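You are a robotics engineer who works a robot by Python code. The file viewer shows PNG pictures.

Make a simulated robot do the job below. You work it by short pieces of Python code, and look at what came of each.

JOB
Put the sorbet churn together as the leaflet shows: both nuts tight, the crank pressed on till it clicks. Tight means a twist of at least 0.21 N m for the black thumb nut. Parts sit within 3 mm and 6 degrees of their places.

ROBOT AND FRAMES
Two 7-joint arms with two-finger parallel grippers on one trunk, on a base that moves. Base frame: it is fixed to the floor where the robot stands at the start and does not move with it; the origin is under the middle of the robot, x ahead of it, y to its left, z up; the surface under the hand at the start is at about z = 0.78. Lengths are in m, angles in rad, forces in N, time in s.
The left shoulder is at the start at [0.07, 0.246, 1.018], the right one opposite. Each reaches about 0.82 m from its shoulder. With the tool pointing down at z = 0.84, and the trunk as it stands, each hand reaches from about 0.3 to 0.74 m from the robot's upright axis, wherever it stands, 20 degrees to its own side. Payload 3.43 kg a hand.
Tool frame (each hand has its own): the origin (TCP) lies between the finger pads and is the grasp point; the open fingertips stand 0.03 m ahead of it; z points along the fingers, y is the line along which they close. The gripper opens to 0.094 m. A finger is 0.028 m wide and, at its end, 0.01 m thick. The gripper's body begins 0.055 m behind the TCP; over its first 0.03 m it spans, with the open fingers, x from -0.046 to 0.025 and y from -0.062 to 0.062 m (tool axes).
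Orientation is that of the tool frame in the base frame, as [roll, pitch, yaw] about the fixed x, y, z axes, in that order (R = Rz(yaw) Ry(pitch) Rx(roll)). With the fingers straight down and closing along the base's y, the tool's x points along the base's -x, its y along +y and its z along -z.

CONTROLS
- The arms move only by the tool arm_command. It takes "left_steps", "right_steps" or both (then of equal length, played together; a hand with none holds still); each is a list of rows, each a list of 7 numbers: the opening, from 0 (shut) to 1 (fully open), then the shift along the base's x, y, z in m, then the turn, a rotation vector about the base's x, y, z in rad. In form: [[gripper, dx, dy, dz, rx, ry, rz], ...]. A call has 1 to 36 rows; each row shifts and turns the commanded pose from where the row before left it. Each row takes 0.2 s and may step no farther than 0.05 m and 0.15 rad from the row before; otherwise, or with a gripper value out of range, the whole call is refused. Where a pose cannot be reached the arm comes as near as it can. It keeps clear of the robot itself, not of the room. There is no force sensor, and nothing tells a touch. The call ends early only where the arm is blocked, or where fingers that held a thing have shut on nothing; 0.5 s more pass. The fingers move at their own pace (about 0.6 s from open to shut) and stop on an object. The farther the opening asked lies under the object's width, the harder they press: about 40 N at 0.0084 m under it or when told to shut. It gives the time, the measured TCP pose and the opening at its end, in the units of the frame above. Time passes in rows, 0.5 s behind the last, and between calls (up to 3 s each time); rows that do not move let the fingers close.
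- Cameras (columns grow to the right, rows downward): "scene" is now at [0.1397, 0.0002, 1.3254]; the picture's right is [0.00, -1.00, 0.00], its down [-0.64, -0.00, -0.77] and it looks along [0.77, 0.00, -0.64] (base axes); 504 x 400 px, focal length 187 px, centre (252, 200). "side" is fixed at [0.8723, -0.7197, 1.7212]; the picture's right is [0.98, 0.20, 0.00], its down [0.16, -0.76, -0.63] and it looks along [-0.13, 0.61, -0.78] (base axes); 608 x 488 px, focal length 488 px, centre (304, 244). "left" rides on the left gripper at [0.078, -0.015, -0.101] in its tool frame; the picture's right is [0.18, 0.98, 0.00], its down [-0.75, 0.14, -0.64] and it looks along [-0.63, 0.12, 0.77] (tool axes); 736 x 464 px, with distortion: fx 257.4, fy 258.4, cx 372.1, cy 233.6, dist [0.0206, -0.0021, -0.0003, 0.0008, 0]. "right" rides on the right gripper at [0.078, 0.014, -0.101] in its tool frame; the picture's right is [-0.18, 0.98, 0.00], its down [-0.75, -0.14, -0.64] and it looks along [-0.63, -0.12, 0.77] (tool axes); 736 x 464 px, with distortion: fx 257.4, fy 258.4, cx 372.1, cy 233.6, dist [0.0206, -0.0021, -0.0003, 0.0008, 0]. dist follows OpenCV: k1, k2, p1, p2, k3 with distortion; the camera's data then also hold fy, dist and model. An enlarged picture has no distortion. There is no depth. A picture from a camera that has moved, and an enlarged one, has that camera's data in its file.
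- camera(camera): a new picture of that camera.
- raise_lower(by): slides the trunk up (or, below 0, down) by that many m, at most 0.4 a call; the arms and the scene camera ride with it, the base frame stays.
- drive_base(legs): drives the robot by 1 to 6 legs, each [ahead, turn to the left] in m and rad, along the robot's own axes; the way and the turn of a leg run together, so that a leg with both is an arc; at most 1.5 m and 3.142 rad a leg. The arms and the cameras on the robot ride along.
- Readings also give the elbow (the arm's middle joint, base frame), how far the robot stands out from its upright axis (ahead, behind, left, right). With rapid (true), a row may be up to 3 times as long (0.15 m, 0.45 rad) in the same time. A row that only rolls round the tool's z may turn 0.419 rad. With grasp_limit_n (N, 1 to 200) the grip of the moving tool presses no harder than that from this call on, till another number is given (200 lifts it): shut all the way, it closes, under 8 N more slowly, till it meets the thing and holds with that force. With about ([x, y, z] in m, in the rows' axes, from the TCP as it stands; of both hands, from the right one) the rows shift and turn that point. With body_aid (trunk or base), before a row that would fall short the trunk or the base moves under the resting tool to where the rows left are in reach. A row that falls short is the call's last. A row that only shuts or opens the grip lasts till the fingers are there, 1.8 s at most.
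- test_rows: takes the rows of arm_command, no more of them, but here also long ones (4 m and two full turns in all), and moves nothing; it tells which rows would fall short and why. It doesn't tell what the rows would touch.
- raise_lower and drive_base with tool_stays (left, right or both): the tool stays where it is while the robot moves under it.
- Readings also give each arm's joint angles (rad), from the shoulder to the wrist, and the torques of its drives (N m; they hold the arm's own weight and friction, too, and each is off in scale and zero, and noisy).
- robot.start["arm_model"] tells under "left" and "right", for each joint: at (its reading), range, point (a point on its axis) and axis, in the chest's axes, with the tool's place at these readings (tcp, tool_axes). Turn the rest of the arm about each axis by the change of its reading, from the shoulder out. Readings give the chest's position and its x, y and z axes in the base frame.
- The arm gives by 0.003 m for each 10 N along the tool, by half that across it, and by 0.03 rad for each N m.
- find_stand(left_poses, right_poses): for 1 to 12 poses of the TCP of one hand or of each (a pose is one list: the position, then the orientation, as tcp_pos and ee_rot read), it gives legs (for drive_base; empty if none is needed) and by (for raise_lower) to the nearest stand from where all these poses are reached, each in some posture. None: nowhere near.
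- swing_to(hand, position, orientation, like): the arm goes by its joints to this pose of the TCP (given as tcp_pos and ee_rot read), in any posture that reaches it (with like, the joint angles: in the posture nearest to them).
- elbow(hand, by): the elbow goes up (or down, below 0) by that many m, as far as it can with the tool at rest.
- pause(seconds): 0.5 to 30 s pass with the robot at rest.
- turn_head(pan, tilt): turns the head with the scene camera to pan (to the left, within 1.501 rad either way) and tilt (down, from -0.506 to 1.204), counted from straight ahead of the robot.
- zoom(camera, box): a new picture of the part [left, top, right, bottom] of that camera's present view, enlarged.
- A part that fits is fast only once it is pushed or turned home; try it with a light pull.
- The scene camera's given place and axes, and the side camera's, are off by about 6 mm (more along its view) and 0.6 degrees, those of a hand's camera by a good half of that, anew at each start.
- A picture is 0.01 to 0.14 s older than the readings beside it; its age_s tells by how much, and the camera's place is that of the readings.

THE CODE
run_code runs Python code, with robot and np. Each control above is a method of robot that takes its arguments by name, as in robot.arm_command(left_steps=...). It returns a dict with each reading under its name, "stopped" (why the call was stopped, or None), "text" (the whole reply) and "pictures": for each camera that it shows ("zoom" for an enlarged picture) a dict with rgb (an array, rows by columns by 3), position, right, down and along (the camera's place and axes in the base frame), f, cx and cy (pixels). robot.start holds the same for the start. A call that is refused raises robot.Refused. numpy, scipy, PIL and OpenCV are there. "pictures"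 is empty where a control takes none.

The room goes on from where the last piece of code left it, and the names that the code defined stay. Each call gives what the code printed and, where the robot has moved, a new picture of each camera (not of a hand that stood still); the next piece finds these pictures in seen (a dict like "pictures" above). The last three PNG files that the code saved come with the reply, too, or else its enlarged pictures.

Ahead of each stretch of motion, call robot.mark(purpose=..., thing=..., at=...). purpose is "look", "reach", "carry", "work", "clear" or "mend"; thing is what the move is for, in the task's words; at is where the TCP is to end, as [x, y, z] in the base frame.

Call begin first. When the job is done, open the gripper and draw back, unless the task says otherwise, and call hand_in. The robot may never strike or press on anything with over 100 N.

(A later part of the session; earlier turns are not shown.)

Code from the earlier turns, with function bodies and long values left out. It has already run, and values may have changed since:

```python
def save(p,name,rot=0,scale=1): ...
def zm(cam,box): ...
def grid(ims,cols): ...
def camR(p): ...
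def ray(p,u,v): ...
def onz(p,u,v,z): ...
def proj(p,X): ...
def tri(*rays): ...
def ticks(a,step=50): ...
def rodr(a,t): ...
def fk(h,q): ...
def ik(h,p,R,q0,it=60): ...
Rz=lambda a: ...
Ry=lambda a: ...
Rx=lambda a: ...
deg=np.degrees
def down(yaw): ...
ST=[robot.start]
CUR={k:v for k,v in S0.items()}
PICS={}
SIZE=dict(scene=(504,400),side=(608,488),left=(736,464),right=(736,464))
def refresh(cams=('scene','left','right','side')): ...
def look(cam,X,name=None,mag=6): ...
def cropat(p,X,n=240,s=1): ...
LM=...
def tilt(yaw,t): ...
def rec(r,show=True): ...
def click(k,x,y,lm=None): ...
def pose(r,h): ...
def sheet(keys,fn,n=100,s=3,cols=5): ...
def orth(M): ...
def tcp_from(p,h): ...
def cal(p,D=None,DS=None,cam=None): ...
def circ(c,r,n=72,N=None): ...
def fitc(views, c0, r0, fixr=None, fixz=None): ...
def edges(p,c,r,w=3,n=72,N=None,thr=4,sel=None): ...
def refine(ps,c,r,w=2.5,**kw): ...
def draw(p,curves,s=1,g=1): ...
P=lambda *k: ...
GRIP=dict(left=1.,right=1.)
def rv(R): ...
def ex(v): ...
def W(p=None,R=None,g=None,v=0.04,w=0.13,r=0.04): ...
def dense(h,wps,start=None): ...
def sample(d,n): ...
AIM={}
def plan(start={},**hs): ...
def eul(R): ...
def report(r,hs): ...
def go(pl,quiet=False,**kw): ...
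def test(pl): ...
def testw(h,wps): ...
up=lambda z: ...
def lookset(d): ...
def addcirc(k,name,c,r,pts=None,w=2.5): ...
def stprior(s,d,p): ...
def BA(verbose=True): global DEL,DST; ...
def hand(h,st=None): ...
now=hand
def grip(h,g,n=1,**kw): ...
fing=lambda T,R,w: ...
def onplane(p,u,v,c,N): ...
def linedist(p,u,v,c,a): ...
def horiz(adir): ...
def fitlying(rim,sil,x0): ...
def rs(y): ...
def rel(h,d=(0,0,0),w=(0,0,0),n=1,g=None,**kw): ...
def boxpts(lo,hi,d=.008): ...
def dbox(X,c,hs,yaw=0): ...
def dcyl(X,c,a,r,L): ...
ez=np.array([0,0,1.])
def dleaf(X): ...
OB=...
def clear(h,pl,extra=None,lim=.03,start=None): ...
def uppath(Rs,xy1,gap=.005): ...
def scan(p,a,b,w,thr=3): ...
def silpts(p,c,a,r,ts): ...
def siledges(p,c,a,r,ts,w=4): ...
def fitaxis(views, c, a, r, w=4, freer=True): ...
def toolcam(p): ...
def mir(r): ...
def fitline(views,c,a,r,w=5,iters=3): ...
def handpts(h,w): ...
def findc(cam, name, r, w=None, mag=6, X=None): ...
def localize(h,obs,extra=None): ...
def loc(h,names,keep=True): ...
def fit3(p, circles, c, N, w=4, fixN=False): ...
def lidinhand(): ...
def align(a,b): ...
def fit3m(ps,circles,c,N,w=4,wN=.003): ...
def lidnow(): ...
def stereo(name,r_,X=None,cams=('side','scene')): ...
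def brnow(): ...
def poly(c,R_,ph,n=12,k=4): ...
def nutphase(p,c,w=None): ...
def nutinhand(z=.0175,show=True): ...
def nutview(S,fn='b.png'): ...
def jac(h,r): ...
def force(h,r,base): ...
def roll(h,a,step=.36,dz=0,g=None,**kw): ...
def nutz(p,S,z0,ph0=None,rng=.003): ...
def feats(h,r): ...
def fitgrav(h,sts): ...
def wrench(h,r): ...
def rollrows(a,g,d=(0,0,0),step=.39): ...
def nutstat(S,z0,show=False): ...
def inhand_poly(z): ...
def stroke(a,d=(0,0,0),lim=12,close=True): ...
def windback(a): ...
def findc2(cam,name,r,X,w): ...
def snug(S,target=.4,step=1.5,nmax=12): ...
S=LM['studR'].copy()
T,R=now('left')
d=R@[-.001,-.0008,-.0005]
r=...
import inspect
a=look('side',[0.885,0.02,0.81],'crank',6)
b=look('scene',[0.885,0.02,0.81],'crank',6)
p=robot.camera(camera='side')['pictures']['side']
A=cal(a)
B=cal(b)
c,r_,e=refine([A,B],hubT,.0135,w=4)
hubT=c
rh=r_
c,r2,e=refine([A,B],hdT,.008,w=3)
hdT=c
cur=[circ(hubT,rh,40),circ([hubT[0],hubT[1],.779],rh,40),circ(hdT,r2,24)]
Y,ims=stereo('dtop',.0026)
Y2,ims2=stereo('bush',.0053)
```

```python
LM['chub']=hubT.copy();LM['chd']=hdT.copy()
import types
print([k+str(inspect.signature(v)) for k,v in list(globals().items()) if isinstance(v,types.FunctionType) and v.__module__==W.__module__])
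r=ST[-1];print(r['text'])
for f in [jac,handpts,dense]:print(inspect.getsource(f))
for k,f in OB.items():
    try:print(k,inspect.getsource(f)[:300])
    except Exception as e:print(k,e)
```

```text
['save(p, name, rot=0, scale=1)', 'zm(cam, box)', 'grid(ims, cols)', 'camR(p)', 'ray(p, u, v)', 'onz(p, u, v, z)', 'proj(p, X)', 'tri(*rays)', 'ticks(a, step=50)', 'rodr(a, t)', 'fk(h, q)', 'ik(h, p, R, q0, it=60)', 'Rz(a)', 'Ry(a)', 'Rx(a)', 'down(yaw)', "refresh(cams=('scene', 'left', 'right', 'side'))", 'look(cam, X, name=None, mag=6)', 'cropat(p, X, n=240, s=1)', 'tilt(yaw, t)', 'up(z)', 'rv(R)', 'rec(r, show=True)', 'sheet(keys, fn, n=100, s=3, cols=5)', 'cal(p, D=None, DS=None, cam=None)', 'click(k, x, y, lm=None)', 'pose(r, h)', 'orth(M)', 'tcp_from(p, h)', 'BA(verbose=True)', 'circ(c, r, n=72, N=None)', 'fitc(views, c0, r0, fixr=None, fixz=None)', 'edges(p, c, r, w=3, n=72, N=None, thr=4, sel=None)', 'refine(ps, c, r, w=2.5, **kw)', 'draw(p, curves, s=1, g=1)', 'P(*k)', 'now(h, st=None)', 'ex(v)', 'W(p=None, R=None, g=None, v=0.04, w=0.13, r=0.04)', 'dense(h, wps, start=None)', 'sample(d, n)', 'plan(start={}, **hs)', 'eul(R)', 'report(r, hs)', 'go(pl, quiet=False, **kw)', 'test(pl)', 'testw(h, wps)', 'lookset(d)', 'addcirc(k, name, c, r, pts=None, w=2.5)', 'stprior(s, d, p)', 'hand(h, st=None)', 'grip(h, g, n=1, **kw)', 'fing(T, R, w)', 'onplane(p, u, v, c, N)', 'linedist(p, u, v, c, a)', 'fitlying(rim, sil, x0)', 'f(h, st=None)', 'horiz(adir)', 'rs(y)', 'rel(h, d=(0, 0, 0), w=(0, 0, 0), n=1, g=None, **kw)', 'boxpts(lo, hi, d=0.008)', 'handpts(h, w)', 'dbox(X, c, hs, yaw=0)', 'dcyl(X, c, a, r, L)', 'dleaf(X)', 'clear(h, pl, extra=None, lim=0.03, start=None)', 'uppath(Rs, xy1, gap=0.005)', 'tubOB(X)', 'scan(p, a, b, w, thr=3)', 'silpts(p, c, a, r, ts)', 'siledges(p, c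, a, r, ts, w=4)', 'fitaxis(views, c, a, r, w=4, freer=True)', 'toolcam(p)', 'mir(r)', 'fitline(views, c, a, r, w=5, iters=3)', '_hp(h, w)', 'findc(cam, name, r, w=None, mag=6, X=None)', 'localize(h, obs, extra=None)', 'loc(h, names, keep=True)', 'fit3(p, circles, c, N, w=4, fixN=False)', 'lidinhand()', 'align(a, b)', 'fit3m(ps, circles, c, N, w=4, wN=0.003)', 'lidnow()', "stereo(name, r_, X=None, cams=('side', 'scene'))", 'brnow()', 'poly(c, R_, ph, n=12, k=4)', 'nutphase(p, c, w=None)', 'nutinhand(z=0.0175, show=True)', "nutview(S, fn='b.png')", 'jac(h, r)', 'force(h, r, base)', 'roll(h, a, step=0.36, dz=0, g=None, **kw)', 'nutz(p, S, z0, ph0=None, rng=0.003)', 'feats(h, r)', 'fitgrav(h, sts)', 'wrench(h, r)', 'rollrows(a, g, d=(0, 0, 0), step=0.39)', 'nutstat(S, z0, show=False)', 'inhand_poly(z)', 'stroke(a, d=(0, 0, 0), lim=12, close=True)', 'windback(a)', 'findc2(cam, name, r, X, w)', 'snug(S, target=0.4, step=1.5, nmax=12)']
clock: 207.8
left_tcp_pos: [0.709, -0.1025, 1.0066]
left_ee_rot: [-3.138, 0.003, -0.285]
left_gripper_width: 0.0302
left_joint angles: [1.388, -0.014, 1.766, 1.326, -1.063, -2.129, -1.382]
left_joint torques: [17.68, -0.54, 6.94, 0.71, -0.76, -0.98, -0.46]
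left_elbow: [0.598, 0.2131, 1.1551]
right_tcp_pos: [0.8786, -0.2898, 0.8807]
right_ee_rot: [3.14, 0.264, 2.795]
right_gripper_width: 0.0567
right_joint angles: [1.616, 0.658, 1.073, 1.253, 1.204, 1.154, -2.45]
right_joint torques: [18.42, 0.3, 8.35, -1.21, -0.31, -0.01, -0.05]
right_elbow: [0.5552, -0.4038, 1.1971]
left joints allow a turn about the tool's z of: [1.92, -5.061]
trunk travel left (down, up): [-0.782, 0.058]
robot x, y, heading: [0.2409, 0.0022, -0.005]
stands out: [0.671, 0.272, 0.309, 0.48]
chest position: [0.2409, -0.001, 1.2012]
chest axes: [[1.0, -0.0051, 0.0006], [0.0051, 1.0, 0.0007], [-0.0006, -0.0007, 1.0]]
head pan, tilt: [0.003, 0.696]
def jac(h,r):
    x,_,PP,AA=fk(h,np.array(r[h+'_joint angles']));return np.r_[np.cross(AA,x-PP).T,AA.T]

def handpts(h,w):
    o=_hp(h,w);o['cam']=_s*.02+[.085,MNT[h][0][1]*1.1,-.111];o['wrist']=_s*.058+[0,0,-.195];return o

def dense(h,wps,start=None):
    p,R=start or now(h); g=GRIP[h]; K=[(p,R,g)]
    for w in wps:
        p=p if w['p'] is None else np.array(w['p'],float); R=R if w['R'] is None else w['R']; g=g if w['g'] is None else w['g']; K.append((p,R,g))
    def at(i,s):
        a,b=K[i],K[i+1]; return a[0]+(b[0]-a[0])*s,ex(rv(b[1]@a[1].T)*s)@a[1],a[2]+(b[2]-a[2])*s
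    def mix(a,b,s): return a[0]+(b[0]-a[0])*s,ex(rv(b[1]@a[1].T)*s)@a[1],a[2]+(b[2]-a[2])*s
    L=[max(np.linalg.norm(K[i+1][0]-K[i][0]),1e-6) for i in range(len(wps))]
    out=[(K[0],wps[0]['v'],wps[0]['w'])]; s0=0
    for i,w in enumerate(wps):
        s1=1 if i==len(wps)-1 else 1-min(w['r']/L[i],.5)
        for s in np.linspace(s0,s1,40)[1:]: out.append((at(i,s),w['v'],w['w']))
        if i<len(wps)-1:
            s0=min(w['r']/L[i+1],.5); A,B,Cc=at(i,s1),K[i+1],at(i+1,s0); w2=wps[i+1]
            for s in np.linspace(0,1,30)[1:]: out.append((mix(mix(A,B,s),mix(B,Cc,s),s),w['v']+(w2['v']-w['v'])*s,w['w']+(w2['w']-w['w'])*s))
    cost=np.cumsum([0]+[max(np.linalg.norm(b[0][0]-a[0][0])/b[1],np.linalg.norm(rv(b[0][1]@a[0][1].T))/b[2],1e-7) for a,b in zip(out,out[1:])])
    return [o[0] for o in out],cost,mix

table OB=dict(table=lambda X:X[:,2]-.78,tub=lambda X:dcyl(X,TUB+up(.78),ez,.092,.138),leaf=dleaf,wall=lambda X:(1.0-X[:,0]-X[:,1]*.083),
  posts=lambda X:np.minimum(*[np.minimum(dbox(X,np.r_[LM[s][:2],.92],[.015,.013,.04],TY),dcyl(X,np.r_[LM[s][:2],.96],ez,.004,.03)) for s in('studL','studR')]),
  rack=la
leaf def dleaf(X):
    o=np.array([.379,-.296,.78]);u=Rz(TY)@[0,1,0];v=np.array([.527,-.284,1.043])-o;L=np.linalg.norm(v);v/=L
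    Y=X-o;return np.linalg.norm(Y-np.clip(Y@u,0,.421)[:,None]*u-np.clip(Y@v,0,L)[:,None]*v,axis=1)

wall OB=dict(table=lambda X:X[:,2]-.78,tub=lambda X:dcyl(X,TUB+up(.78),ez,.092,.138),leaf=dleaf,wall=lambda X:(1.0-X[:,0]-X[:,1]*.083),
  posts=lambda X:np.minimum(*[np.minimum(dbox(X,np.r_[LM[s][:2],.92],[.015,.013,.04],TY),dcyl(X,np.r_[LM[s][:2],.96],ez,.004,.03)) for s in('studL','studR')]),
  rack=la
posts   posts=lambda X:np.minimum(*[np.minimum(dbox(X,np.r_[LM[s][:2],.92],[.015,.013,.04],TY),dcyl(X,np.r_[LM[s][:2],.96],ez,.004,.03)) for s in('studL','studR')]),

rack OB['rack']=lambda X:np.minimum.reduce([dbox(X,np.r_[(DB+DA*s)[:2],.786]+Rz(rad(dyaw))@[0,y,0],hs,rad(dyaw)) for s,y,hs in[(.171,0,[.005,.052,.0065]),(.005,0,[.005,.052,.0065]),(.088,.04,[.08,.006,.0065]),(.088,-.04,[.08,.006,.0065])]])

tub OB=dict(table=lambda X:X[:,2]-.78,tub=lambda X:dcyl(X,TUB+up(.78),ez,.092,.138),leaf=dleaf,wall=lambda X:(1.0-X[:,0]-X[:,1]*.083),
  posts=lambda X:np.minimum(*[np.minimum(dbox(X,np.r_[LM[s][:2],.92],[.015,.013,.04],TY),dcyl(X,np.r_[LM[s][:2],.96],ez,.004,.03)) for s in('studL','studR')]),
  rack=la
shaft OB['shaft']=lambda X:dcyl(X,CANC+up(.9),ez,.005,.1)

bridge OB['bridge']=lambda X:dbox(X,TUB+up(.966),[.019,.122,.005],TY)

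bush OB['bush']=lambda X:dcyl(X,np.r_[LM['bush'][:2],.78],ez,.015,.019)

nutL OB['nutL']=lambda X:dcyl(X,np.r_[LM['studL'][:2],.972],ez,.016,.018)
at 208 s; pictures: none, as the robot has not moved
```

```python
testw('left',[W([0.709,-0.103,1.07]),W([0.85,0.1,1.02],down(-118.9)),W([0.8988,0.0447,0.88]),W([0.8988,0.0447,0.8125])])
for y,t in [(0,25),(15,20),(15,25),(15,30),(25,30)]:
    R=tilt(y,t);T=LM['bush']+up(-.005)-R[:,2]*.02
    print(y,t,T);testw('right',[W(T+up(.05),R),W(T,R)])
for i,r in enumerate(ST):
    if i%2==0 or i>len(ST)-4: print(i,np.round(r['right_tcp_pos'],2),np.round(r['right_elbow'],2),'|',np.round(r['left_tcp_pos'],2),np.round(r['left_elbow'],2))
```

```text
left hand would fall short: row 3, 4 (row 3: the arm is stretched; short by 0.009 m and 0.0 rad; the last pose is in reach with the trunk moved by -0.1 m; with body_aid the robot looks for a place from which the rows are in reach)
0 25 [ 0.9357 -0.0797  0.8114]
right hand would fall short: row 1, 2 (row 1: the arm would meet the other arm; short by 0.017 m and 0.035 rad; the last pose is in reach with the trunk moved by -0.25 m; with body_aid the robot looks for a place from which the rows are in reach)
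15 20 [ 0.9376 -0.0815  0.8121]
right hand would fall short: row 1, 2 (row 1: the arm would meet the other arm; short by 0.004 m and 0.017 rad; the last pose is in reach with the trunk moved by -0.2 m; with body_aid the robot looks for a place from which the rows are in reach)
15 25 [ 0.936  -0.0819  0.8114]
every row is in reach
15 30 [ 0.9345 -0.0823  0.8106]
every row is in reach
25 30 [ 0.9351 -0.084   0.8106]
every row is in reach
0 [ 0.38 -0.18  1.03] [ 0.17 -0.44  1.21] | [0.43 0.17 1.02] [0.15 0.32 1.29]
2 [ 0.56 -0.41  1.12] [ 0.27 -0.54  1.18] | [0.68 0.32 1.01] [0.41 0.49 1.32]
4 [ 0.56 -0.41  1.12] [ 0.28 -0.54  1.18] | [0.68 0.32 0.92] [0.45 0.48 1.29]
6 [ 0.56 -0.41  1.12] [ 0.27 -0.53  1.18] | [0.77 0.22 0.94] [0.54 0.38 1.32]
8 [ 0.56 -0.41  1.12] [ 0.27 -0.54  1.18] | [0.77 0.22 0.87] [0.56 0.37 1.28]
10 [ 0.56 -0.41  1.12] [ 0.28 -0.54  1.18] | [0.81 0.4  0.88] [0.51 0.46 1.22]
12 [ 0.56 -0.41  1.12] [ 0.28 -0.54  1.18] | [0.68 0.4  0.9 ] [0.18 0.43 1.02]
14 [ 0.56 -0.41  1.12] [ 0.28 -0.54  1.18] | [0.76 0.4  0.88] [0.26 0.45 1.  ]
16 [ 0.56 -0.41  1.12] [ 0.28 -0.54  1.18] | [0.78 0.37 0.9 ] [0.52 0.44 1.29]
18 [ 0.56 -0.41  1.12] [ 0.28 -0.54  1.18] | [ 0.74 -0.02  0.91] [0.57 0.18 1.32]
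20 [ 0.56 -0.41  1.12] [ 0.28 -0.54  1.18] | [0.52 0.36 0.85] [0.58 0.31 1.28]
22 [ 0.56 -0.41  1.12] [ 0.28 -0.54  1.18] | [0.52 0.37 0.82] [0.59 0.31 1.25]
24 [ 0.56 -0.41  1.12] [ 0.28 -0.54  1.18] | [0.68 0.   1.12] [0.49 0.28 1.42]
26 [ 0.56 -0.41  1.12] [ 0.28 -0.54  1.18] | [ 0.68 -0.    0.97] [0.55 0.22 1.36]
28 [ 0.51 -0.41  0.86] [ 0.2  -0.51  1.14] | [0.62 0.23 0.97] [0.45 0.49 1.29]
30 [ 0.52 -0.41  0.82] [ 0.22 -0.51  1.13] | [0.62 0.23 0.97] [0.45 0.49 1.29]
32 [ 0.67 -0.    1.02] [ 0.58 -0.33  1.28] | [0.62 0.23 0.97] [0.45 0.49 1.29]
34 [0.7  0.   0.98] [ 0.59 -0.3   1.25] | [0.62 0.23 0.97] [0.45 0.49 1.29]
36 [ 0.7  -0.    0.97] [ 0.59 -0.31  1.24] | [0.62 0.23 0.97] [0.45 0.49 1.29]
38 [ 0.81 -0.31  0.81] [ 0.53 -0.43  1.16] | [0.62 0.23 0.97] [0.45 0.49 1.29]
40 [ 0.7  -0.    1.03] [ 0.59 -0.31  1.26] | [0.62 0.23 0.97] [0.45 0.49 1.29]
42 [0.7  0.   0.99] [ 0.59 -0.31  1.25] | [0.62 0.23 0.97] [0.45 0.49 1.29]
44 [ 0.88 -0.29  0.88] [ 0.55 -0.41  1.2 ] | [0.62 0.23 0.85] [0.5  0.46 1.25]
46 [ 0.88 -0.29  0.88] [ 0.55 -0.41  1.2 ] | [0.61 0.23 0.81] [0.51 0.45 1.24]
48 [ 0.88 -0.29  0.88] [ 0.55 -0.41  1.2 ] | [0.69 0.1  1.02] [0.51 0.31 1.4 ]
50 [ 0.88 -0.29  0.88] [ 0.55 -0.4   1.2 ] | [0.69 0.11 1.01] [0.51 0.31 1.4 ]
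52 [ 0.88 -0.29  0.88] [ 0.56 -0.41  1.2 ] | [0.69 0.1  1.01] [0.55 0.4  1.28]
54 [ 0.88 -0.29  0.88] [ 0.55 -0.41  1.19] | [0.69 0.1  1.01] [0.55 0.41 1.18]
56 [ 0.88 -0.29  0.88] [ 0.56 -0.41  1.2 ] | [0.69 0.1  1.01] [0.51 0.31 1.4 ]
58 [ 0.88 -0.29  0.88] [ 0.56 -0.4   1.2 ] | [0.69 0.1  1.01] [0.56 0.41 1.18]
60 [ 0.88 -0.29  0.88] [ 0.56 -0.4   1.2 ] | [0.69 0.1  1.01] [0.52 0.31 1.4 ]
62 [ 0.88 -0.29  0.88] [ 0.56 -0.4   1.2 ] | [0.69 0.11 1.01] [0.55 0.41 1.18]
64 [ 0.88 -0.29  0.88] [ 0.55 -0.4   1.2 ] | [0.69 0.1  1.01] [0.51 0.31 1.4 ]
66 [ 0.88 -0.29  0.88] [ 0.56 -0.4   1.2 ] | [0.69 0.1  1.  ] [0.55 0.41 1.19]
68 [ 0.88 -0.29  0.88] [ 0.55 -0.41  1.2 ] | [0.69 0.11 1.01] [0.51 0.31 1.4 ]
70 [ 0.88 -0.29  0.88] [ 0.55 -0.41  1.2 ] | [0.69 0.1  1.01] [0.55 0.4  1.27]
72 [ 0.88 -0.29  0.88] [ 0.55 -0.41  1.2 ] | [0.69 0.11 1.01] [0.55 0.4  1.27]
74 [ 0.88 -0.29  0.88] [ 0.55 -0.41  1.2 ] | [0.69 0.1  1.01] [0.55 0.4  1.27]
76 [ 0.88 -0.29  0.88] [ 0.55 -0.41  1.2 ] | [0.54 0.24 0.84] [0.43 0.51 1.21]
78 [ 0.88 -0.29  0.88] [ 0.55 -0.41  1.2 ] | [0.51 0.26 0.81] [0.41 0.52 1.19]
80 [ 0.88 -0.29  0.88] [ 0.55 -0.41  1.2 ] | [ 0.71 -0.1   1.02] [0.57 0.18 1.33]
82 [ 0.88 -0.29  0.88] [ 0.55 -0.41  1.2 ] | [ 0.71 -0.1   1.01] [0.6  0.22 1.21]
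84 [ 0.88 -0.29  0.88] [ 0.55 -0.41  1.2 ] | [ 0.71 -0.1   1.01] [0.58 0.19 1.11]
86 [ 0.88 -0.29  0.88] [ 0.55 -0.41  1.2 ] | [ 0.71 -0.1   1.01] [0.57 0.18 1.32]
88 [ 0.88 -0.29  0.88] [ 0.55 -0.41  1.2 ] | [ 0.71 -0.1   1.01] [0.57 0.18 1.32]
90 [ 0.88 -0.29  0.88] [ 0.55 -0.41  1.2 ] | [ 0.71 -0.1   1.01] [0.59 0.21 1.14]
92 [ 0.88 -0.29  0.88] [ 0.55 -0.4   1.2 ] | [ 0.71 -0.1   1.01] [0.57 0.18 1.31]
94 [ 0.88 -0.29  0.88] [ 0.55 -0.4   1.2 ] | [ 0.71 -0.1   1.01] [0.59 0.21 1.13]
96 [ 0.88 -0.29  0.88] [ 0.55 -0.4   1.2 ] | [ 0.71 -0.1   1.01] [0.57 0.18 1.32]
98 [ 0.88 -0.29  0.88] [ 0.55 -0.4   1.2 ] | [ 0.71 -0.1   1.01] [0.59 0.21 1.14]
100 [ 0.88 -0.29  0.88] [ 0.55 -0.4   1.2 ] | [ 0.71 -0.1   1.01] [0.59 0.2  1.27]
102 [ 0.88 -0.29  0.88] [ 0.56 -0.4   1.2 ] | [ 0.71 -0.1   1.01] [0.6  0.21 1.17]
104 [ 0.88 -0.29  0.88] [ 0.56 -0.4   1.2 ] | [ 0.71 -0.1   1.01] [0.6  0.21 1.17]
106 [ 0.88 -0.29  0.88] [ 0.56 -0.4   1.2 ] | [ 0.71 -0.1   1.01] [0.6  0.21 1.16]
107 [ 0.88 -0.29  0.88] [ 0.56 -0.4   1.2 ] | [ 0.71 -0.1   1.01] [0.6  0.21 1.16]
108 [ 0.88 -0.29  0.88] [ 0.56 -0.4   1.2 ] | [ 0.71 -0.1   1.01] [0.6  0.21 1.16]
at 208 s; pictures: scene, side
```

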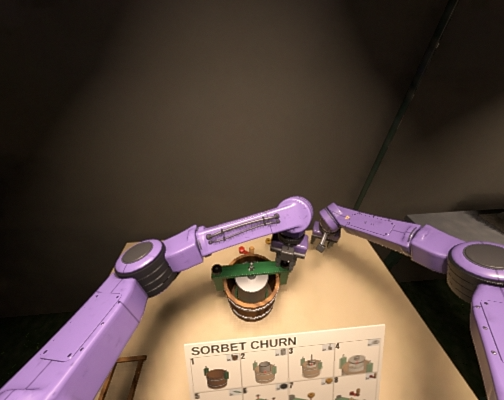

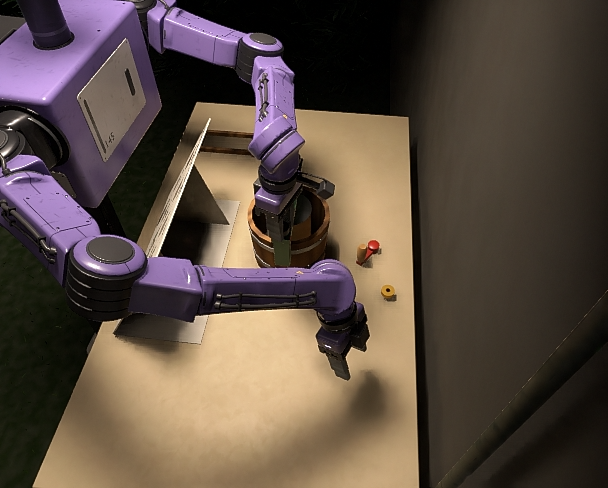

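```python
OB['nutR']=lambda X:dcyl(X,np.r_[LM['studR'][:2],.972],ez,.016,.018)
OB['crank']=lambda X:np.minimum(dcyl(X,np.r_[LM['chub'][:2],.78],ez,.014,.019),dcyl(X,np.r_[LM['chd'][:2],.78],ez,.012,.062))
T,R=now('left')
robot.mark(purpose='clear',thing='black thumb nut',at=[0.83,0.17,1.0])
g0=GRIP['left'];GRIP['left']=.55
pl=plan(left=[W(T+up(.075),v=.025,r=.035),W([0.80,0.07,1.07],down(-140),r=.06),W([0.83,0.17,1.0],down(-118.9))])
GRIP['left']=g0
clear('left',pl);pl['left_steps']=[[.55,0,0,0,0,0,0]]+pl['left_steps'];test(pl)
print(np.round(pl['left_steps'],3))
```

```text
clear: {('fing', 'posts'): (0.0217, 0), ('fing', 'bridge'): (0.0103, 0), ('fing', 'nutR'): (0.0097, 0)}
16 rows: every row is in reach
[[ 0.55   0.     0.     0.     0.     0.     0.   ]
 [ 0.55   0.     0.     0.008  0.     0.     0.   ]
 [ 0.55   0.     0.     0.019  0.     0.     0.   ]
 [ 0.55   0.001  0.001  0.025 -0.    -0.     0.007]
 [ 0.55   0.009  0.017  0.019 -0.    -0.     0.096]
 [ 0.55   0.012  0.022  0.    -0.    -0.001  0.125]
 [ 0.55   0.012  0.022 -0.002 -0.    -0.001  0.125]
 [ 0.55   0.012  0.022 -0.002 -0.    -0.001  0.125]
 [ 0.55   0.012  0.022 -0.002 -0.    -0.001  0.125]
 [ 0.55   0.012  0.022 -0.002 -0.    -0.001  0.125]
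 [ 0.55   0.011  0.024 -0.004 -0.    -0.     0.125]
 [ 0.55   0.011  0.026 -0.008 -0.    -0.     0.125]
 [ 0.55   0.011  0.029 -0.015 -0.    -0.     0.125]
 [ 0.55   0.01   0.031 -0.021 -0.    -0.     0.116]
 [ 0.55   0.007  0.025 -0.017  0.     0.     0.09 ]
 [ 0.55   0.003  0.011 -0.008  0.     0.     0.04 ]]
at 208 s; pictures: scene, side
```

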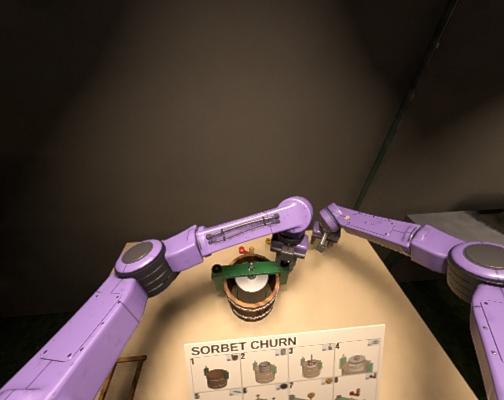

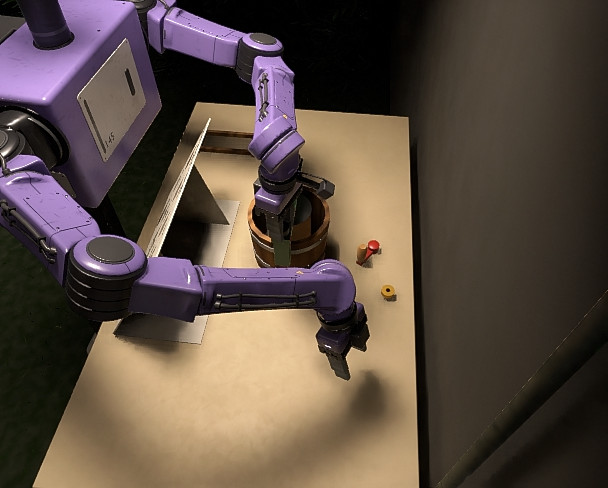

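```python
robot.mark(purpose='clear',thing='black thumb nut',at=[0.83,0.17,1.0])
r=go(pl,grasp_limit_n=200)
if not r['stopped']:
    robot.mark(purpose='reach',thing='bush and crank',at=[0.907,-0.29,0.88])
    r=robot.drive_base(legs=[[0.028,0]]);print(r['text'])
    ST.append(r); CUR.update(r['pictures']); refresh([c for c in SIZE if c not in r['pictures']]); r['cur']=dict(CUR)
    ims=[]
    for n_,r_ in [('studL',.0029),('studR',.0029),('dtop',.0026),('bush',.0053),('chd',.008)]:
        Y,im=stereo(n_,r_);print('   d',((Y-LM[n_])*1e3).round(2));ims+=im
    save(grid(ims,4),'a.png')
```

```text
stopped: None t 211.9 chest z 1.2047
left tcp [0.831  0.1722 0.9999] rpy [   0.07   -0.18 -119.29] read [0.831, 0.1725, 0.9991] w 0.0515
   err mm [ 0.95  2.19 -0.07] deg [-0.2   0.03 -0.39]
   q [1.473, 0.595, 1.672, 1.356, -1.021, -1.948, -0.684] tq [17.41, -0.68, 6.58, 1.08, -0.09, -0.09, -0.05] el [0.5656, 0.3822, 1.1813]
clock: 213.2
left_tcp_pos: [0.8611, 0.1721, 0.9974]
left_ee_rot: [-3.139, 0.004, 1.06]
left_gripper_width: 0.0515
left_joint angles: [1.473, 0.595, 1.672, 1.358, -1.021, -1.948, -0.684]
left_joint torques: [17.25, -0.79, 6.75, 0.76, 0.0, -0.14, -0.08]
left_elbow: [0.5933, 0.3824, 1.1861]
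right_tcp_pos: [0.9096, -0.2894, 0.8786]
right_ee_rot: [-3.141, 0.262, 2.797]
right_gripper_width: 0.0567
right_joint angles: [1.607, 0.656, 1.077, 1.248, 1.203, 1.15, -2.449]
right_joint torques: [18.11, 0.2, 8.47, -1.56, -0.15, 0.06, -0.07]
right_elbow: [0.5809, -0.4023, 1.2003]
trunk travel left (down, up): [-0.785, 0.055]
robot x, y, heading: [0.2696, 0.0012, -0.005]
stands out: [0.674, 0.272, 0.455, 0.479]
chest position: [0.272, 0.0003, 1.2041]
chest axes: [[1.0, -0.0039, -0.0028], [0.0039, 1.0, 0.0001], [0.0028, -0.0001, 1.0]]
head pan, tilt: [0.003, 0.696]
studL [0.6914 0.1038 0.9904] [0.0001, 0.0001]
   d [-0.14 -0.08 -0.03]
studR [ 0.7107 -0.1033  0.9905] [0.0001, 0.0001]
   d [0.89 0.04 0.08]
dtop [ 0.7007 -0.0007  1.0001] [0.0001, 0.0001]
   d [0.48 0.01 0.04]
bush [ 0.9442 -0.0798  0.7983] [0.0, 0.0]
   d [ 0.02 -0.08  0.04]
chd [ 0.8717 -0.0038  0.8426] [0.0027, 0.0027]
   d [-1.88 -2.92  0.43]
at 213 s; pictures: scene, right, left, side, a.png
```

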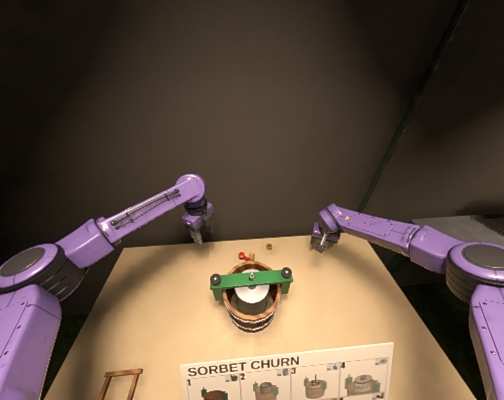

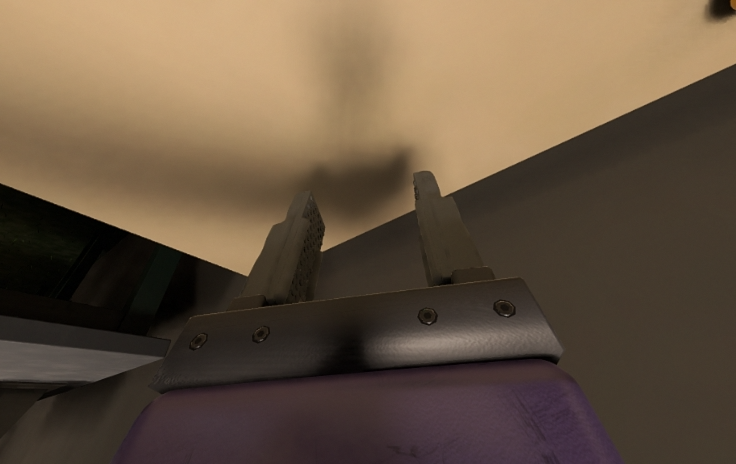

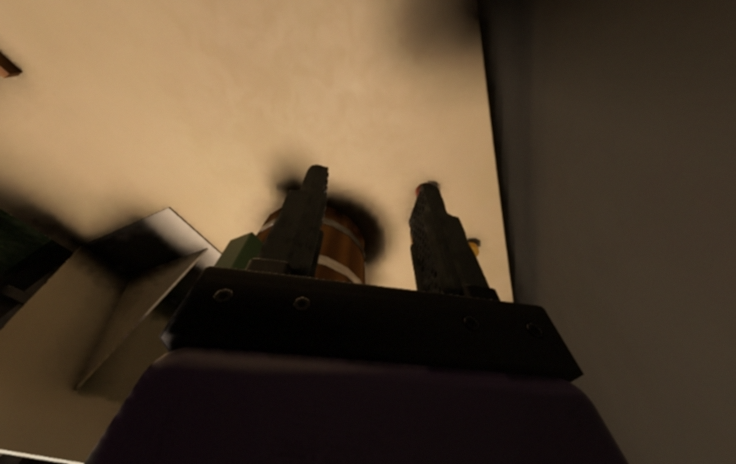

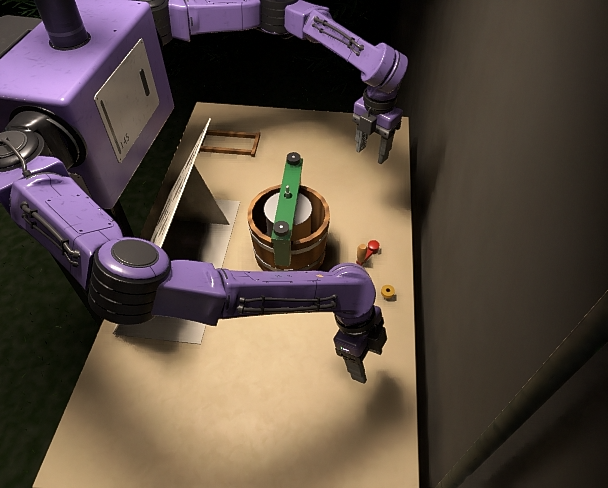

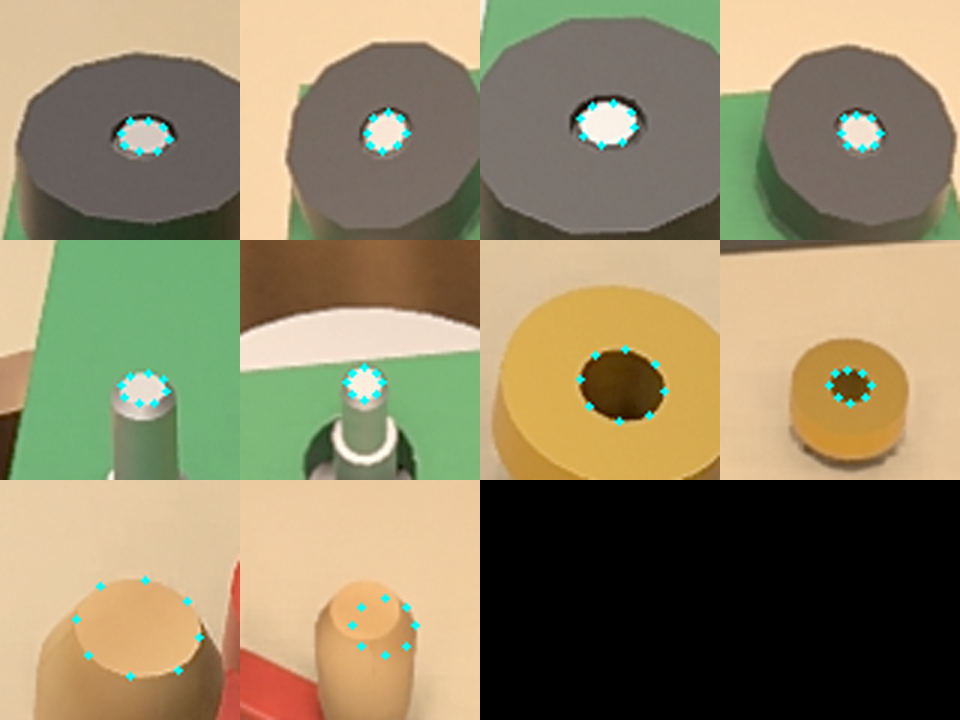

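```python
for n_,r_ in [('studL',.0029),('studR',.0029),('dtop',.0026)]: LM[n_]=stereo(n_,r_)[0]
X=LM['dtop']+up(-.025)
A=cal(look('side',X,'shaft',6));B=cal(look('scene',X,'shaft',6))
mid=(LM['studL']+LM['studR'])/2;print(mid, deg(np.arctan2(*(LM['studR']-LM['studL'])[1::-1])))
c,r_,e=refine([A,B],np.r_[mid[:2],.972],.009,w=3);print('hole',c,r_,e);HOLE=c
c2,r2,e=refine([A,B],LM['dtop']+up(-.016),.005,w=2);print('shoulder',c2,r2,e)
i1=cropat(dict(A,rgb=draw(A,[],g=.7)),X,200,3)[0];i2=cropat(dict(B,rgb=draw(B,[],g=.7)),X,200,3)[0]
save(np.hstack([i1,i2]),'a.png')
Xb=LM['bush'];A=cal(look('side',Xb,None,6));B=cal(look('scene',Xb,None,6));C=cal(look('right',Xb,None,6))
c,rb,e=refine([A,B],Xb,.015,w=3);print('flange',c,rb,e)
cur=[circ(Xb,rb,24),circ(Xb+up(-.01),rb,24),circ(np.r_[Xb[:2],.779],.0085,16)]
save(np.hstack([cropat(dict(q,rgb=draw(q,cur,g=.7)),Xb+up(-.008),140,3)[0] for q in(A,B)]),'b.png')
save(draw(C,[],g=.6),'c.png')
print([k for k in PICS if 'leaf' in str(k[2])])
```

```text
studL [0.6914 0.1038 0.9904] [0.0001, 0.0001]
studR [ 0.7107 -0.1033  0.9905] [0.0001, 0.0001]
dtop [ 0.7007 -0.0007  1.0001] [0.0001, 0.0001]
[0.701  0.0002 0.9904] -84.67064411835617
hole [0.7014 0.0002 0.972 ] 0.009399347027424983 0.10502962768080704
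shoulder [ 0.7007 -0.0006  0.9841] 0.005026306084649847 0.10597635277154356
flange [ 0.9442 -0.0798  0.7982] 0.014953336287093293 0.09466652320126723
[(0, 'scene', 'leafBR'), (0, 'right', 'leafBR'), (0, 'side', 'leafBR'), (0, 'side', 'leafTL'), (1, 'scene', 'leafTL')]
at 213 s; pictures: a.png, b.png, c.png
```

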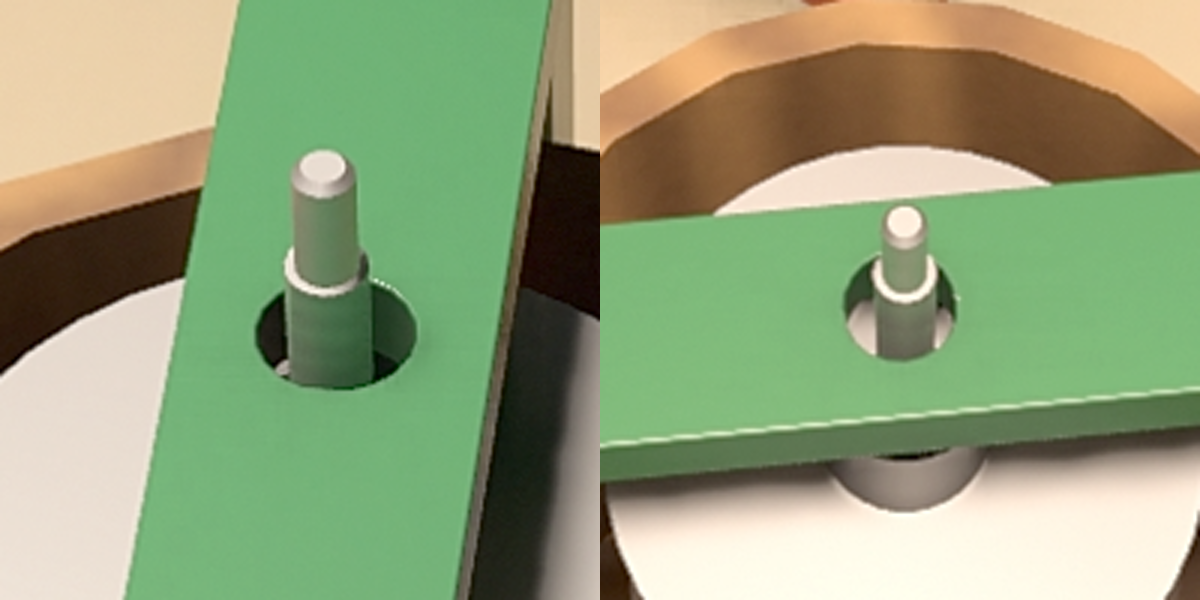

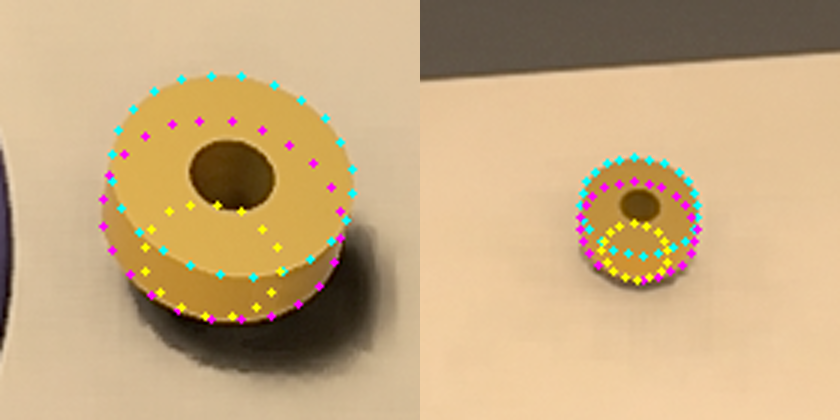

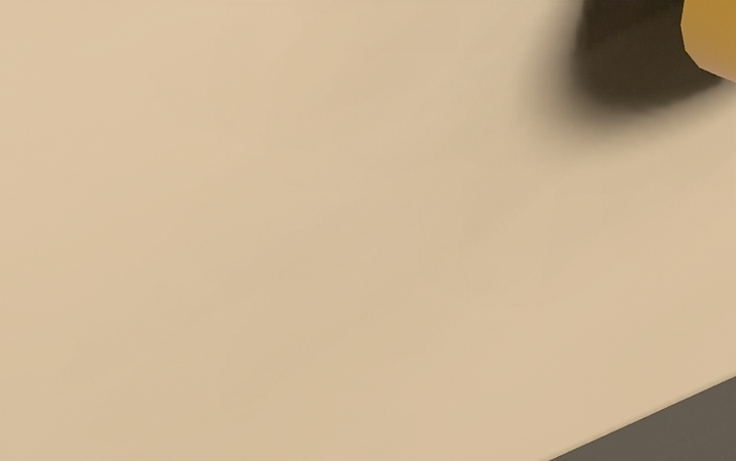

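```python
T,R=now('right');print(T,eul(R))
A=cal(look('side',T+R[:,2]*.015,None,6))
w=.0567
def tipbox(T,R,w): return [T+np.array([[x,s*(w/2+o),.0295] for x in np.linspace(-.014,.014,9) for o in(0,.01)])@R.T for s in(1,-1)]
save(draw(A,tipbox(T,R,w),2,g=.55),'a.png')
RB=tilt(10,12)
# point of the tool that meets the flange top centre
tb=np.array([.003,0,.0226])
TB=LM['bush']-RB@tb;print(TB,'tip corners z',[(TB+RB@[x,0,.0295])[2]-LM['bush'][2] for x in(-.014,0,.014)])
pl=plan(right=[W(TB+[-.004,-.02,.075],RB,g=.55,r=.06),W(TB+up(.02),v=.025)]);clear('right',pl);test(pl)
testw('right',[W(TB+up(.05),RB),W(TB)])
testw('left',[W([0.8988,0.0447,0.88]),W([0.8988,0.0447,0.8125])])
```

```text
[ 0.9101 -0.2891  0.8788] [ -0.04 -14.97 -19.81]
[ 0.9424 -0.0801  0.821 ] tip corners z [np.float64(-0.0032147197011612727), np.float64(-0.0061254833726099855), np.float64(-0.009036247044058587)]
clear: {('fing', 'bush'): (0.0155, 8), ('body', 'wall'): (0.0287, 8), ('fing', 'table'): (0.0288, 8)}
9 rows: every row is in reach
right hand would fall short: row 2 (row 2: joint 7 at its end (1 is at the shoulder); short by 0.007 m and 0.0 rad; another posture of the arm reaches the last pose; with body_aid the robot looks for a place from which the rows are in reach)
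every row is in reach
at 213 s; pictures: scene, side, a.png
```

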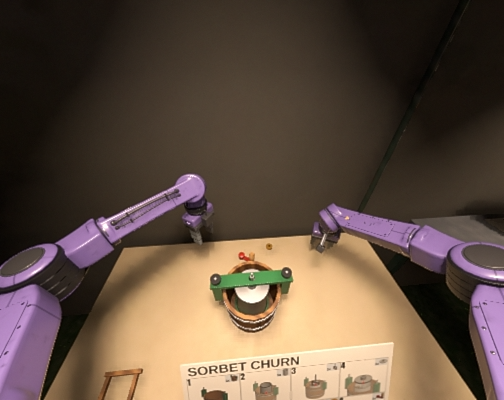

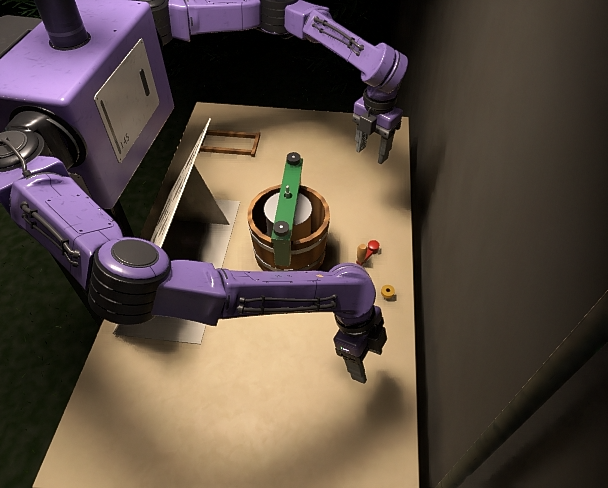

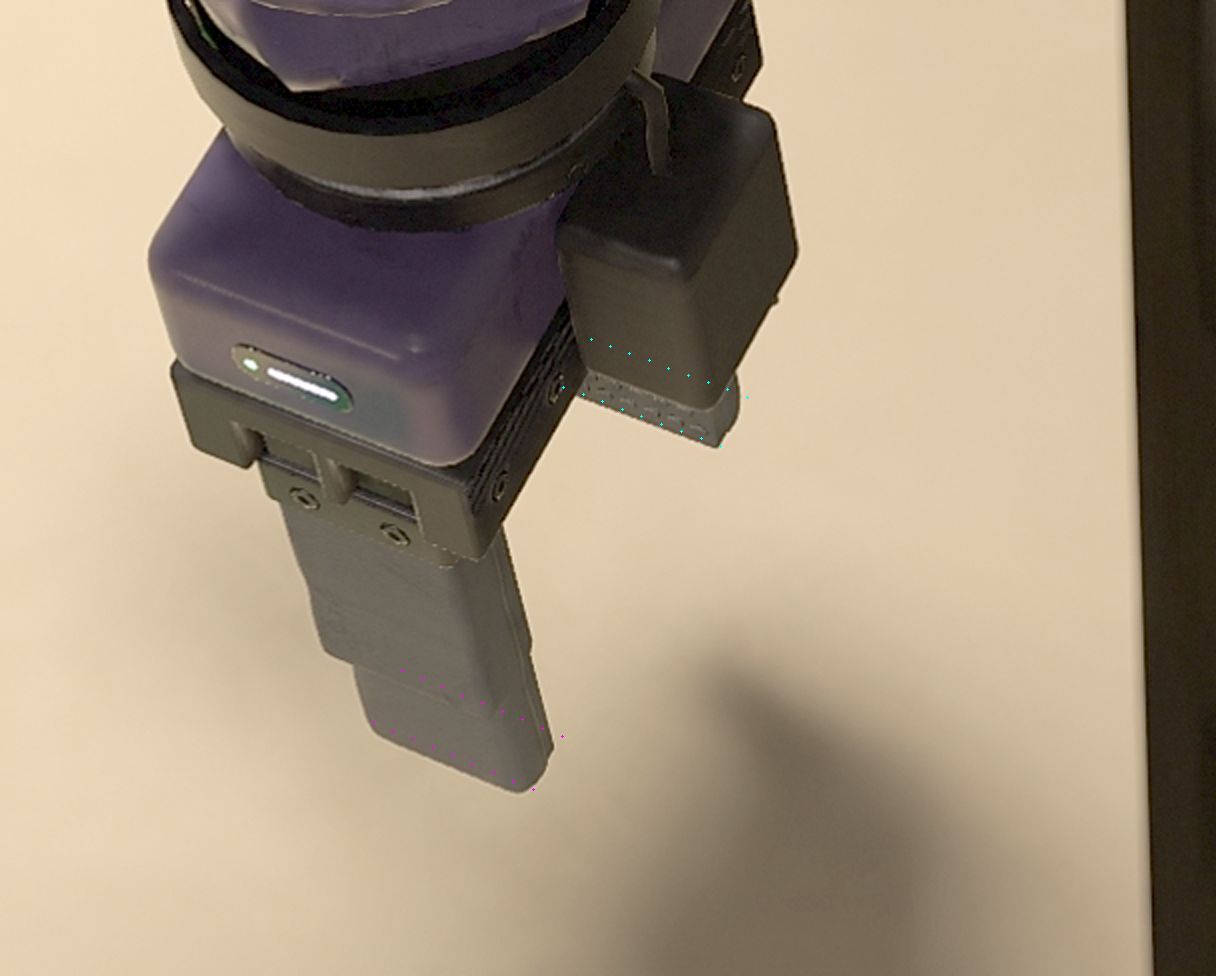

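```python
for y,t in [(0,12),(-10,12),(-20,12),(0,14),(-5,14),(-10,14),(0,16)]:
    RB=tilt(y,t);TB=LM['bush']-RB@tb
    pl=plan(right=[W(TB+[-.004,-.02,.075],RB,g=.55,r=.06),W(TB+up(-.003),v=.025)]);print(y,t,end=' ');test(pl)
```

```text
0 12 10 rows: every row is in reach
-10 12 10 rows: every row is in reach
-20 12 10 rows: every row is in reach
0 14 10 rows: every row is in reach
-5 14 10 rows: every row is in reach
-10 14 10 rows: every row is in reach
0 16 10 rows: every row is in reach
at 213 s; pictures: scene, side
```

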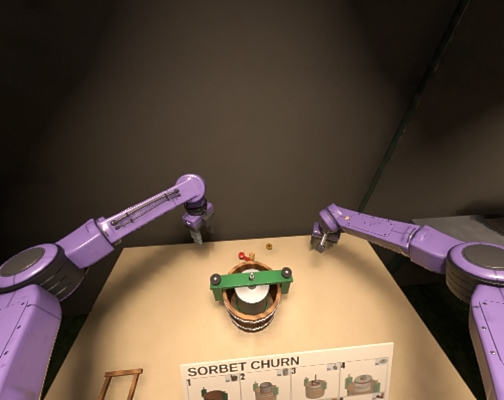

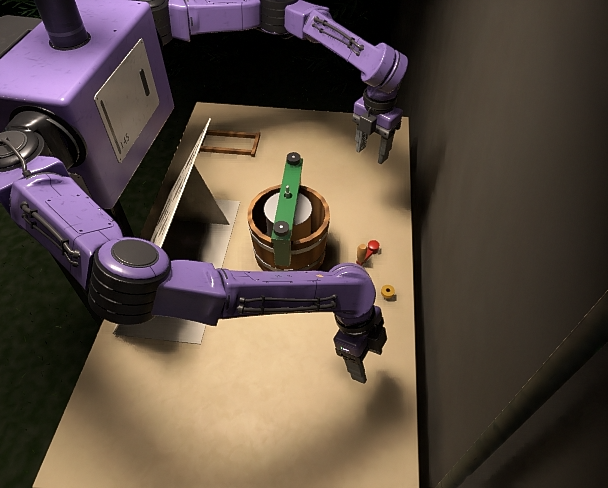

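```python
RB=tilt(-10,12);tb=np.array([.003,0,.0222]);TB=LM['bush']-RB@tb
pl=plan(right=[W(TB+[-.003,-.015,.07],RB,g=.55,r=.06),W(TB+up(.015),v=.025)]);clear('right',pl)
robot.mark(purpose='reach',thing='yellow bush',at=TB.tolist())
r=go(pl)
ims=loc('right',['bush']);T,R=now('right');print('bush in tool',R.T@(LM['bush']-T),'want',tb+R.T@up(-.015),'T',T,TB+up(.015))
A=cal(look('side',T+R[:,2]*.02,None,6));save(draw(A,tipbox(T,R,r['right_gripper_width']),2,g=.55),'a.png');save(ims[0],'b.png')
```

```text
clear: {('body', 'wall'): (0.0269, 8), ('fing', 'bush'): (0.0124, 8), ('fing', 'table'): (0.0234, 8)}
stopped: None t 215.6 chest z 1.1986
right tcp [ 0.9381 -0.0795  0.8369] rpy [ -0.01 -12.07 -10.24] read [0.9369, -0.0792, 0.8361] w 0.0509
   err mm [-4.4  0.   1.3] deg [-0.02 -0.06 -0.24]
   q [1.408, 0.003, 1.145, 0.611, 1.325, 1.232, -2.641] tq [20.7, 0.26, 5.26, -1.37, -0.32, -0.08, 0.01] el [0.6227, -0.2237, 1.1405]
bush [ 0.71 -0.61  0.  ] 5.34 0.003
localized right [ 0.9378 -0.0791  0.8366] [ -0.01 -12.06 -10.24] shift [-0.28  0.4  -0.37] res [ 0.2 -0.4]
bush in tool [0.0018 0.0005 0.0388] want [0.0061 0.     0.0369] T [ 0.9378 -0.0791  0.8366] [ 0.9425 -0.0795  0.8356]
at 216 s; pictures: scene, right, side, a.png, b.png
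```

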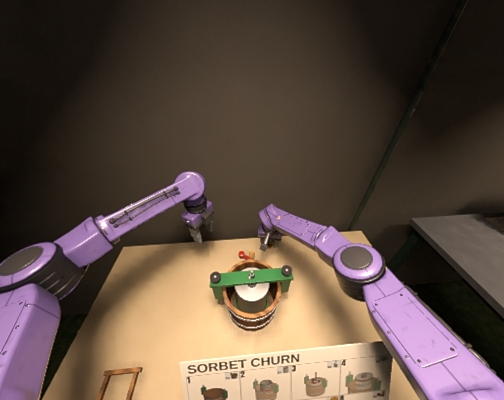

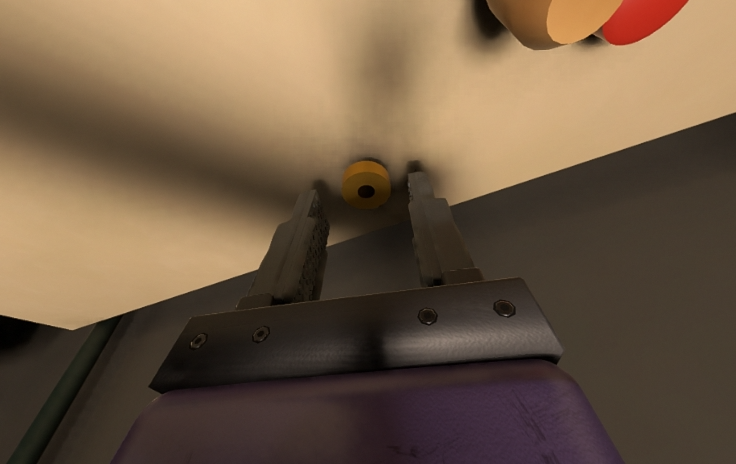

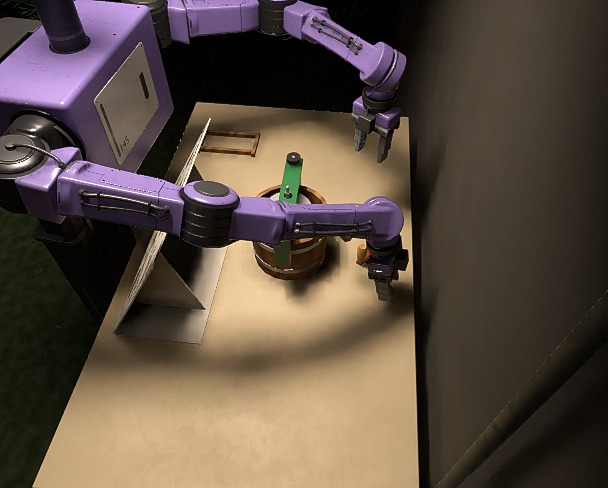

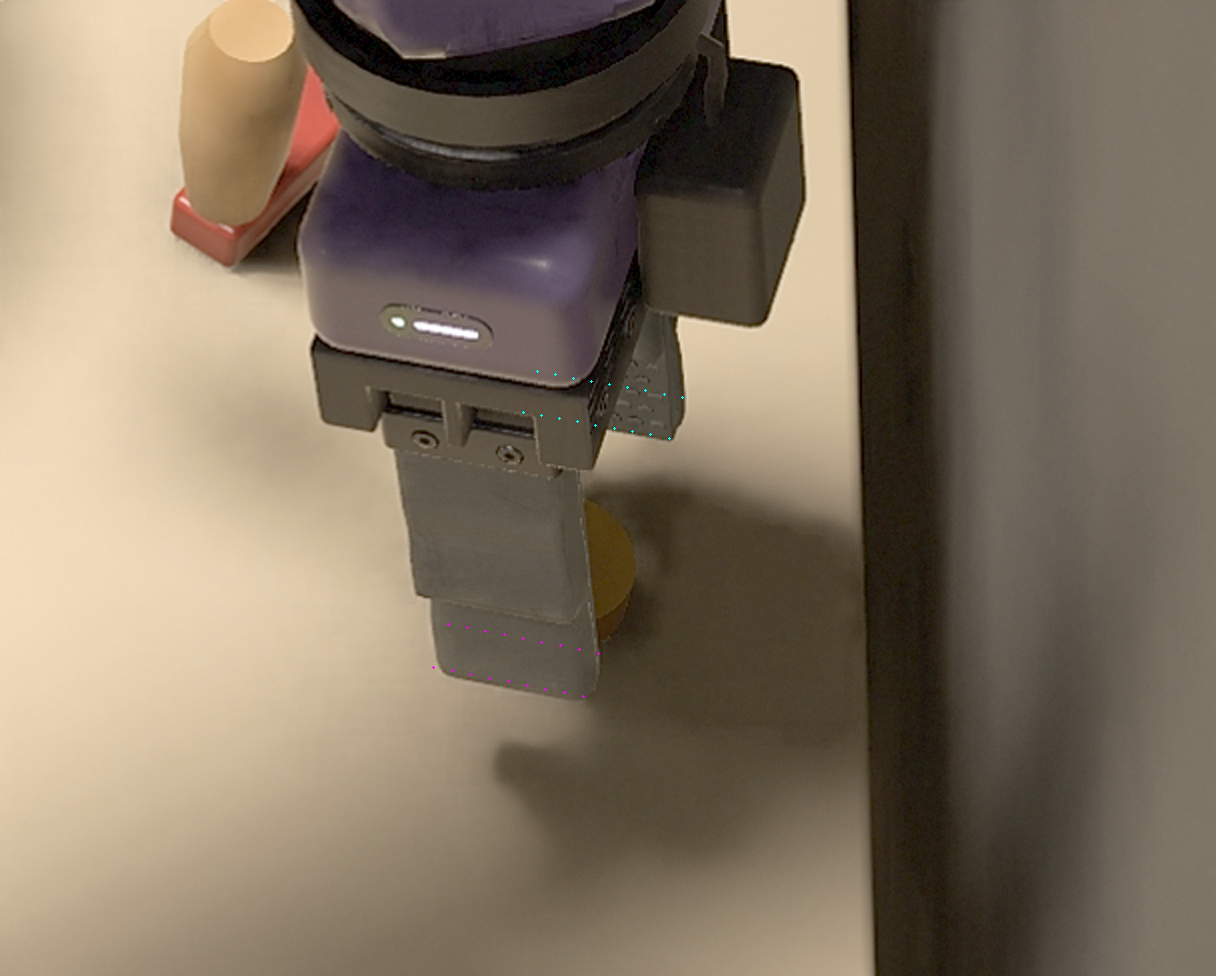

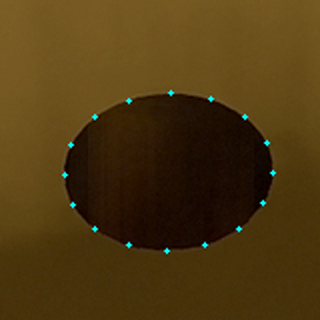

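```python
robot.mark(purpose='reach',thing='yellow bush',at=TB.tolist())
d=TB-T;d[0]*=.9
rows=[[.5]+list(map(float,d*f_))+[0,0,0] for f_ in(.6,.4)]
AIM['right']=(TB,RB)
r=go({'right_steps':rows})
ims=loc('right',['bush']);T,R=now('right');b_=R.T@(LM['bush']-T);print('bush in tool',b_,'want',tb)
print('corner z',[(T+R@[x,0,.0295])[2]-LM['bush'][2] for x in(-.014,0,.014)])
if abs(b_[2]-tb[2])<.0013 and abs(b_[1])<.002 and abs(b_[0]-tb[0])<.004:
    r=grip('right',0,grasp_limit_n=25)
```

```text
stopped: None t 216.5 chest z 1.1986
right tcp [ 0.9443 -0.08    0.8211] rpy [ -0.04 -12.12 -10.18] read [0.9436, -0.0806, 0.8206] w 0.0471
   err mm [ 1.75 -0.53  0.5 ] deg [-0.06 -0.11 -0.19]
   q [1.34, -0.08, 1.159, 0.422, 1.349, 1.223, -2.738] tq [20.34, -0.39, 4.22, -1.61, -0.31, -0.08, -0.03] el [0.6144, -0.1979, 1.1181]
bush [ 1.82 -0.4   0.  ] 5.37 0.003
localized right [ 0.9435 -0.0799  0.8203] [ -0.04 -12.11 -10.18] shift [-0.8   0.06 -0.77] res [-0.2 -0.8]
bush in tool [0.004  0.0003 0.0217] want [0.003  0.     0.0222]
corner z [np.float64(-0.0038443498308509128), np.float64(-0.006780247713222942), np.float64(-0.00971614559559486)]
stopped: None t 217.8 chest z 1.1985
right tcp [ 0.9447 -0.0796  0.8203] rpy [ -0.02 -12.09 -10.21] read [0.9443, -0.0797, 0.8208] w 0.029
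   err mm [ 2.22 -0.13 -0.33] deg [-0.04 -0.08 -0.22]
   q [1.337, -0.086, 1.161, 0.41, 1.349, 1.225, -2.745] tq [20.87, -0.23, 4.39, -1.56, -0.2, 0.01, -0.08] el [0.6116, -0.1957, 1.1194]
at 218 s; pictures: scene, right, side, 1107_zoom.png
```

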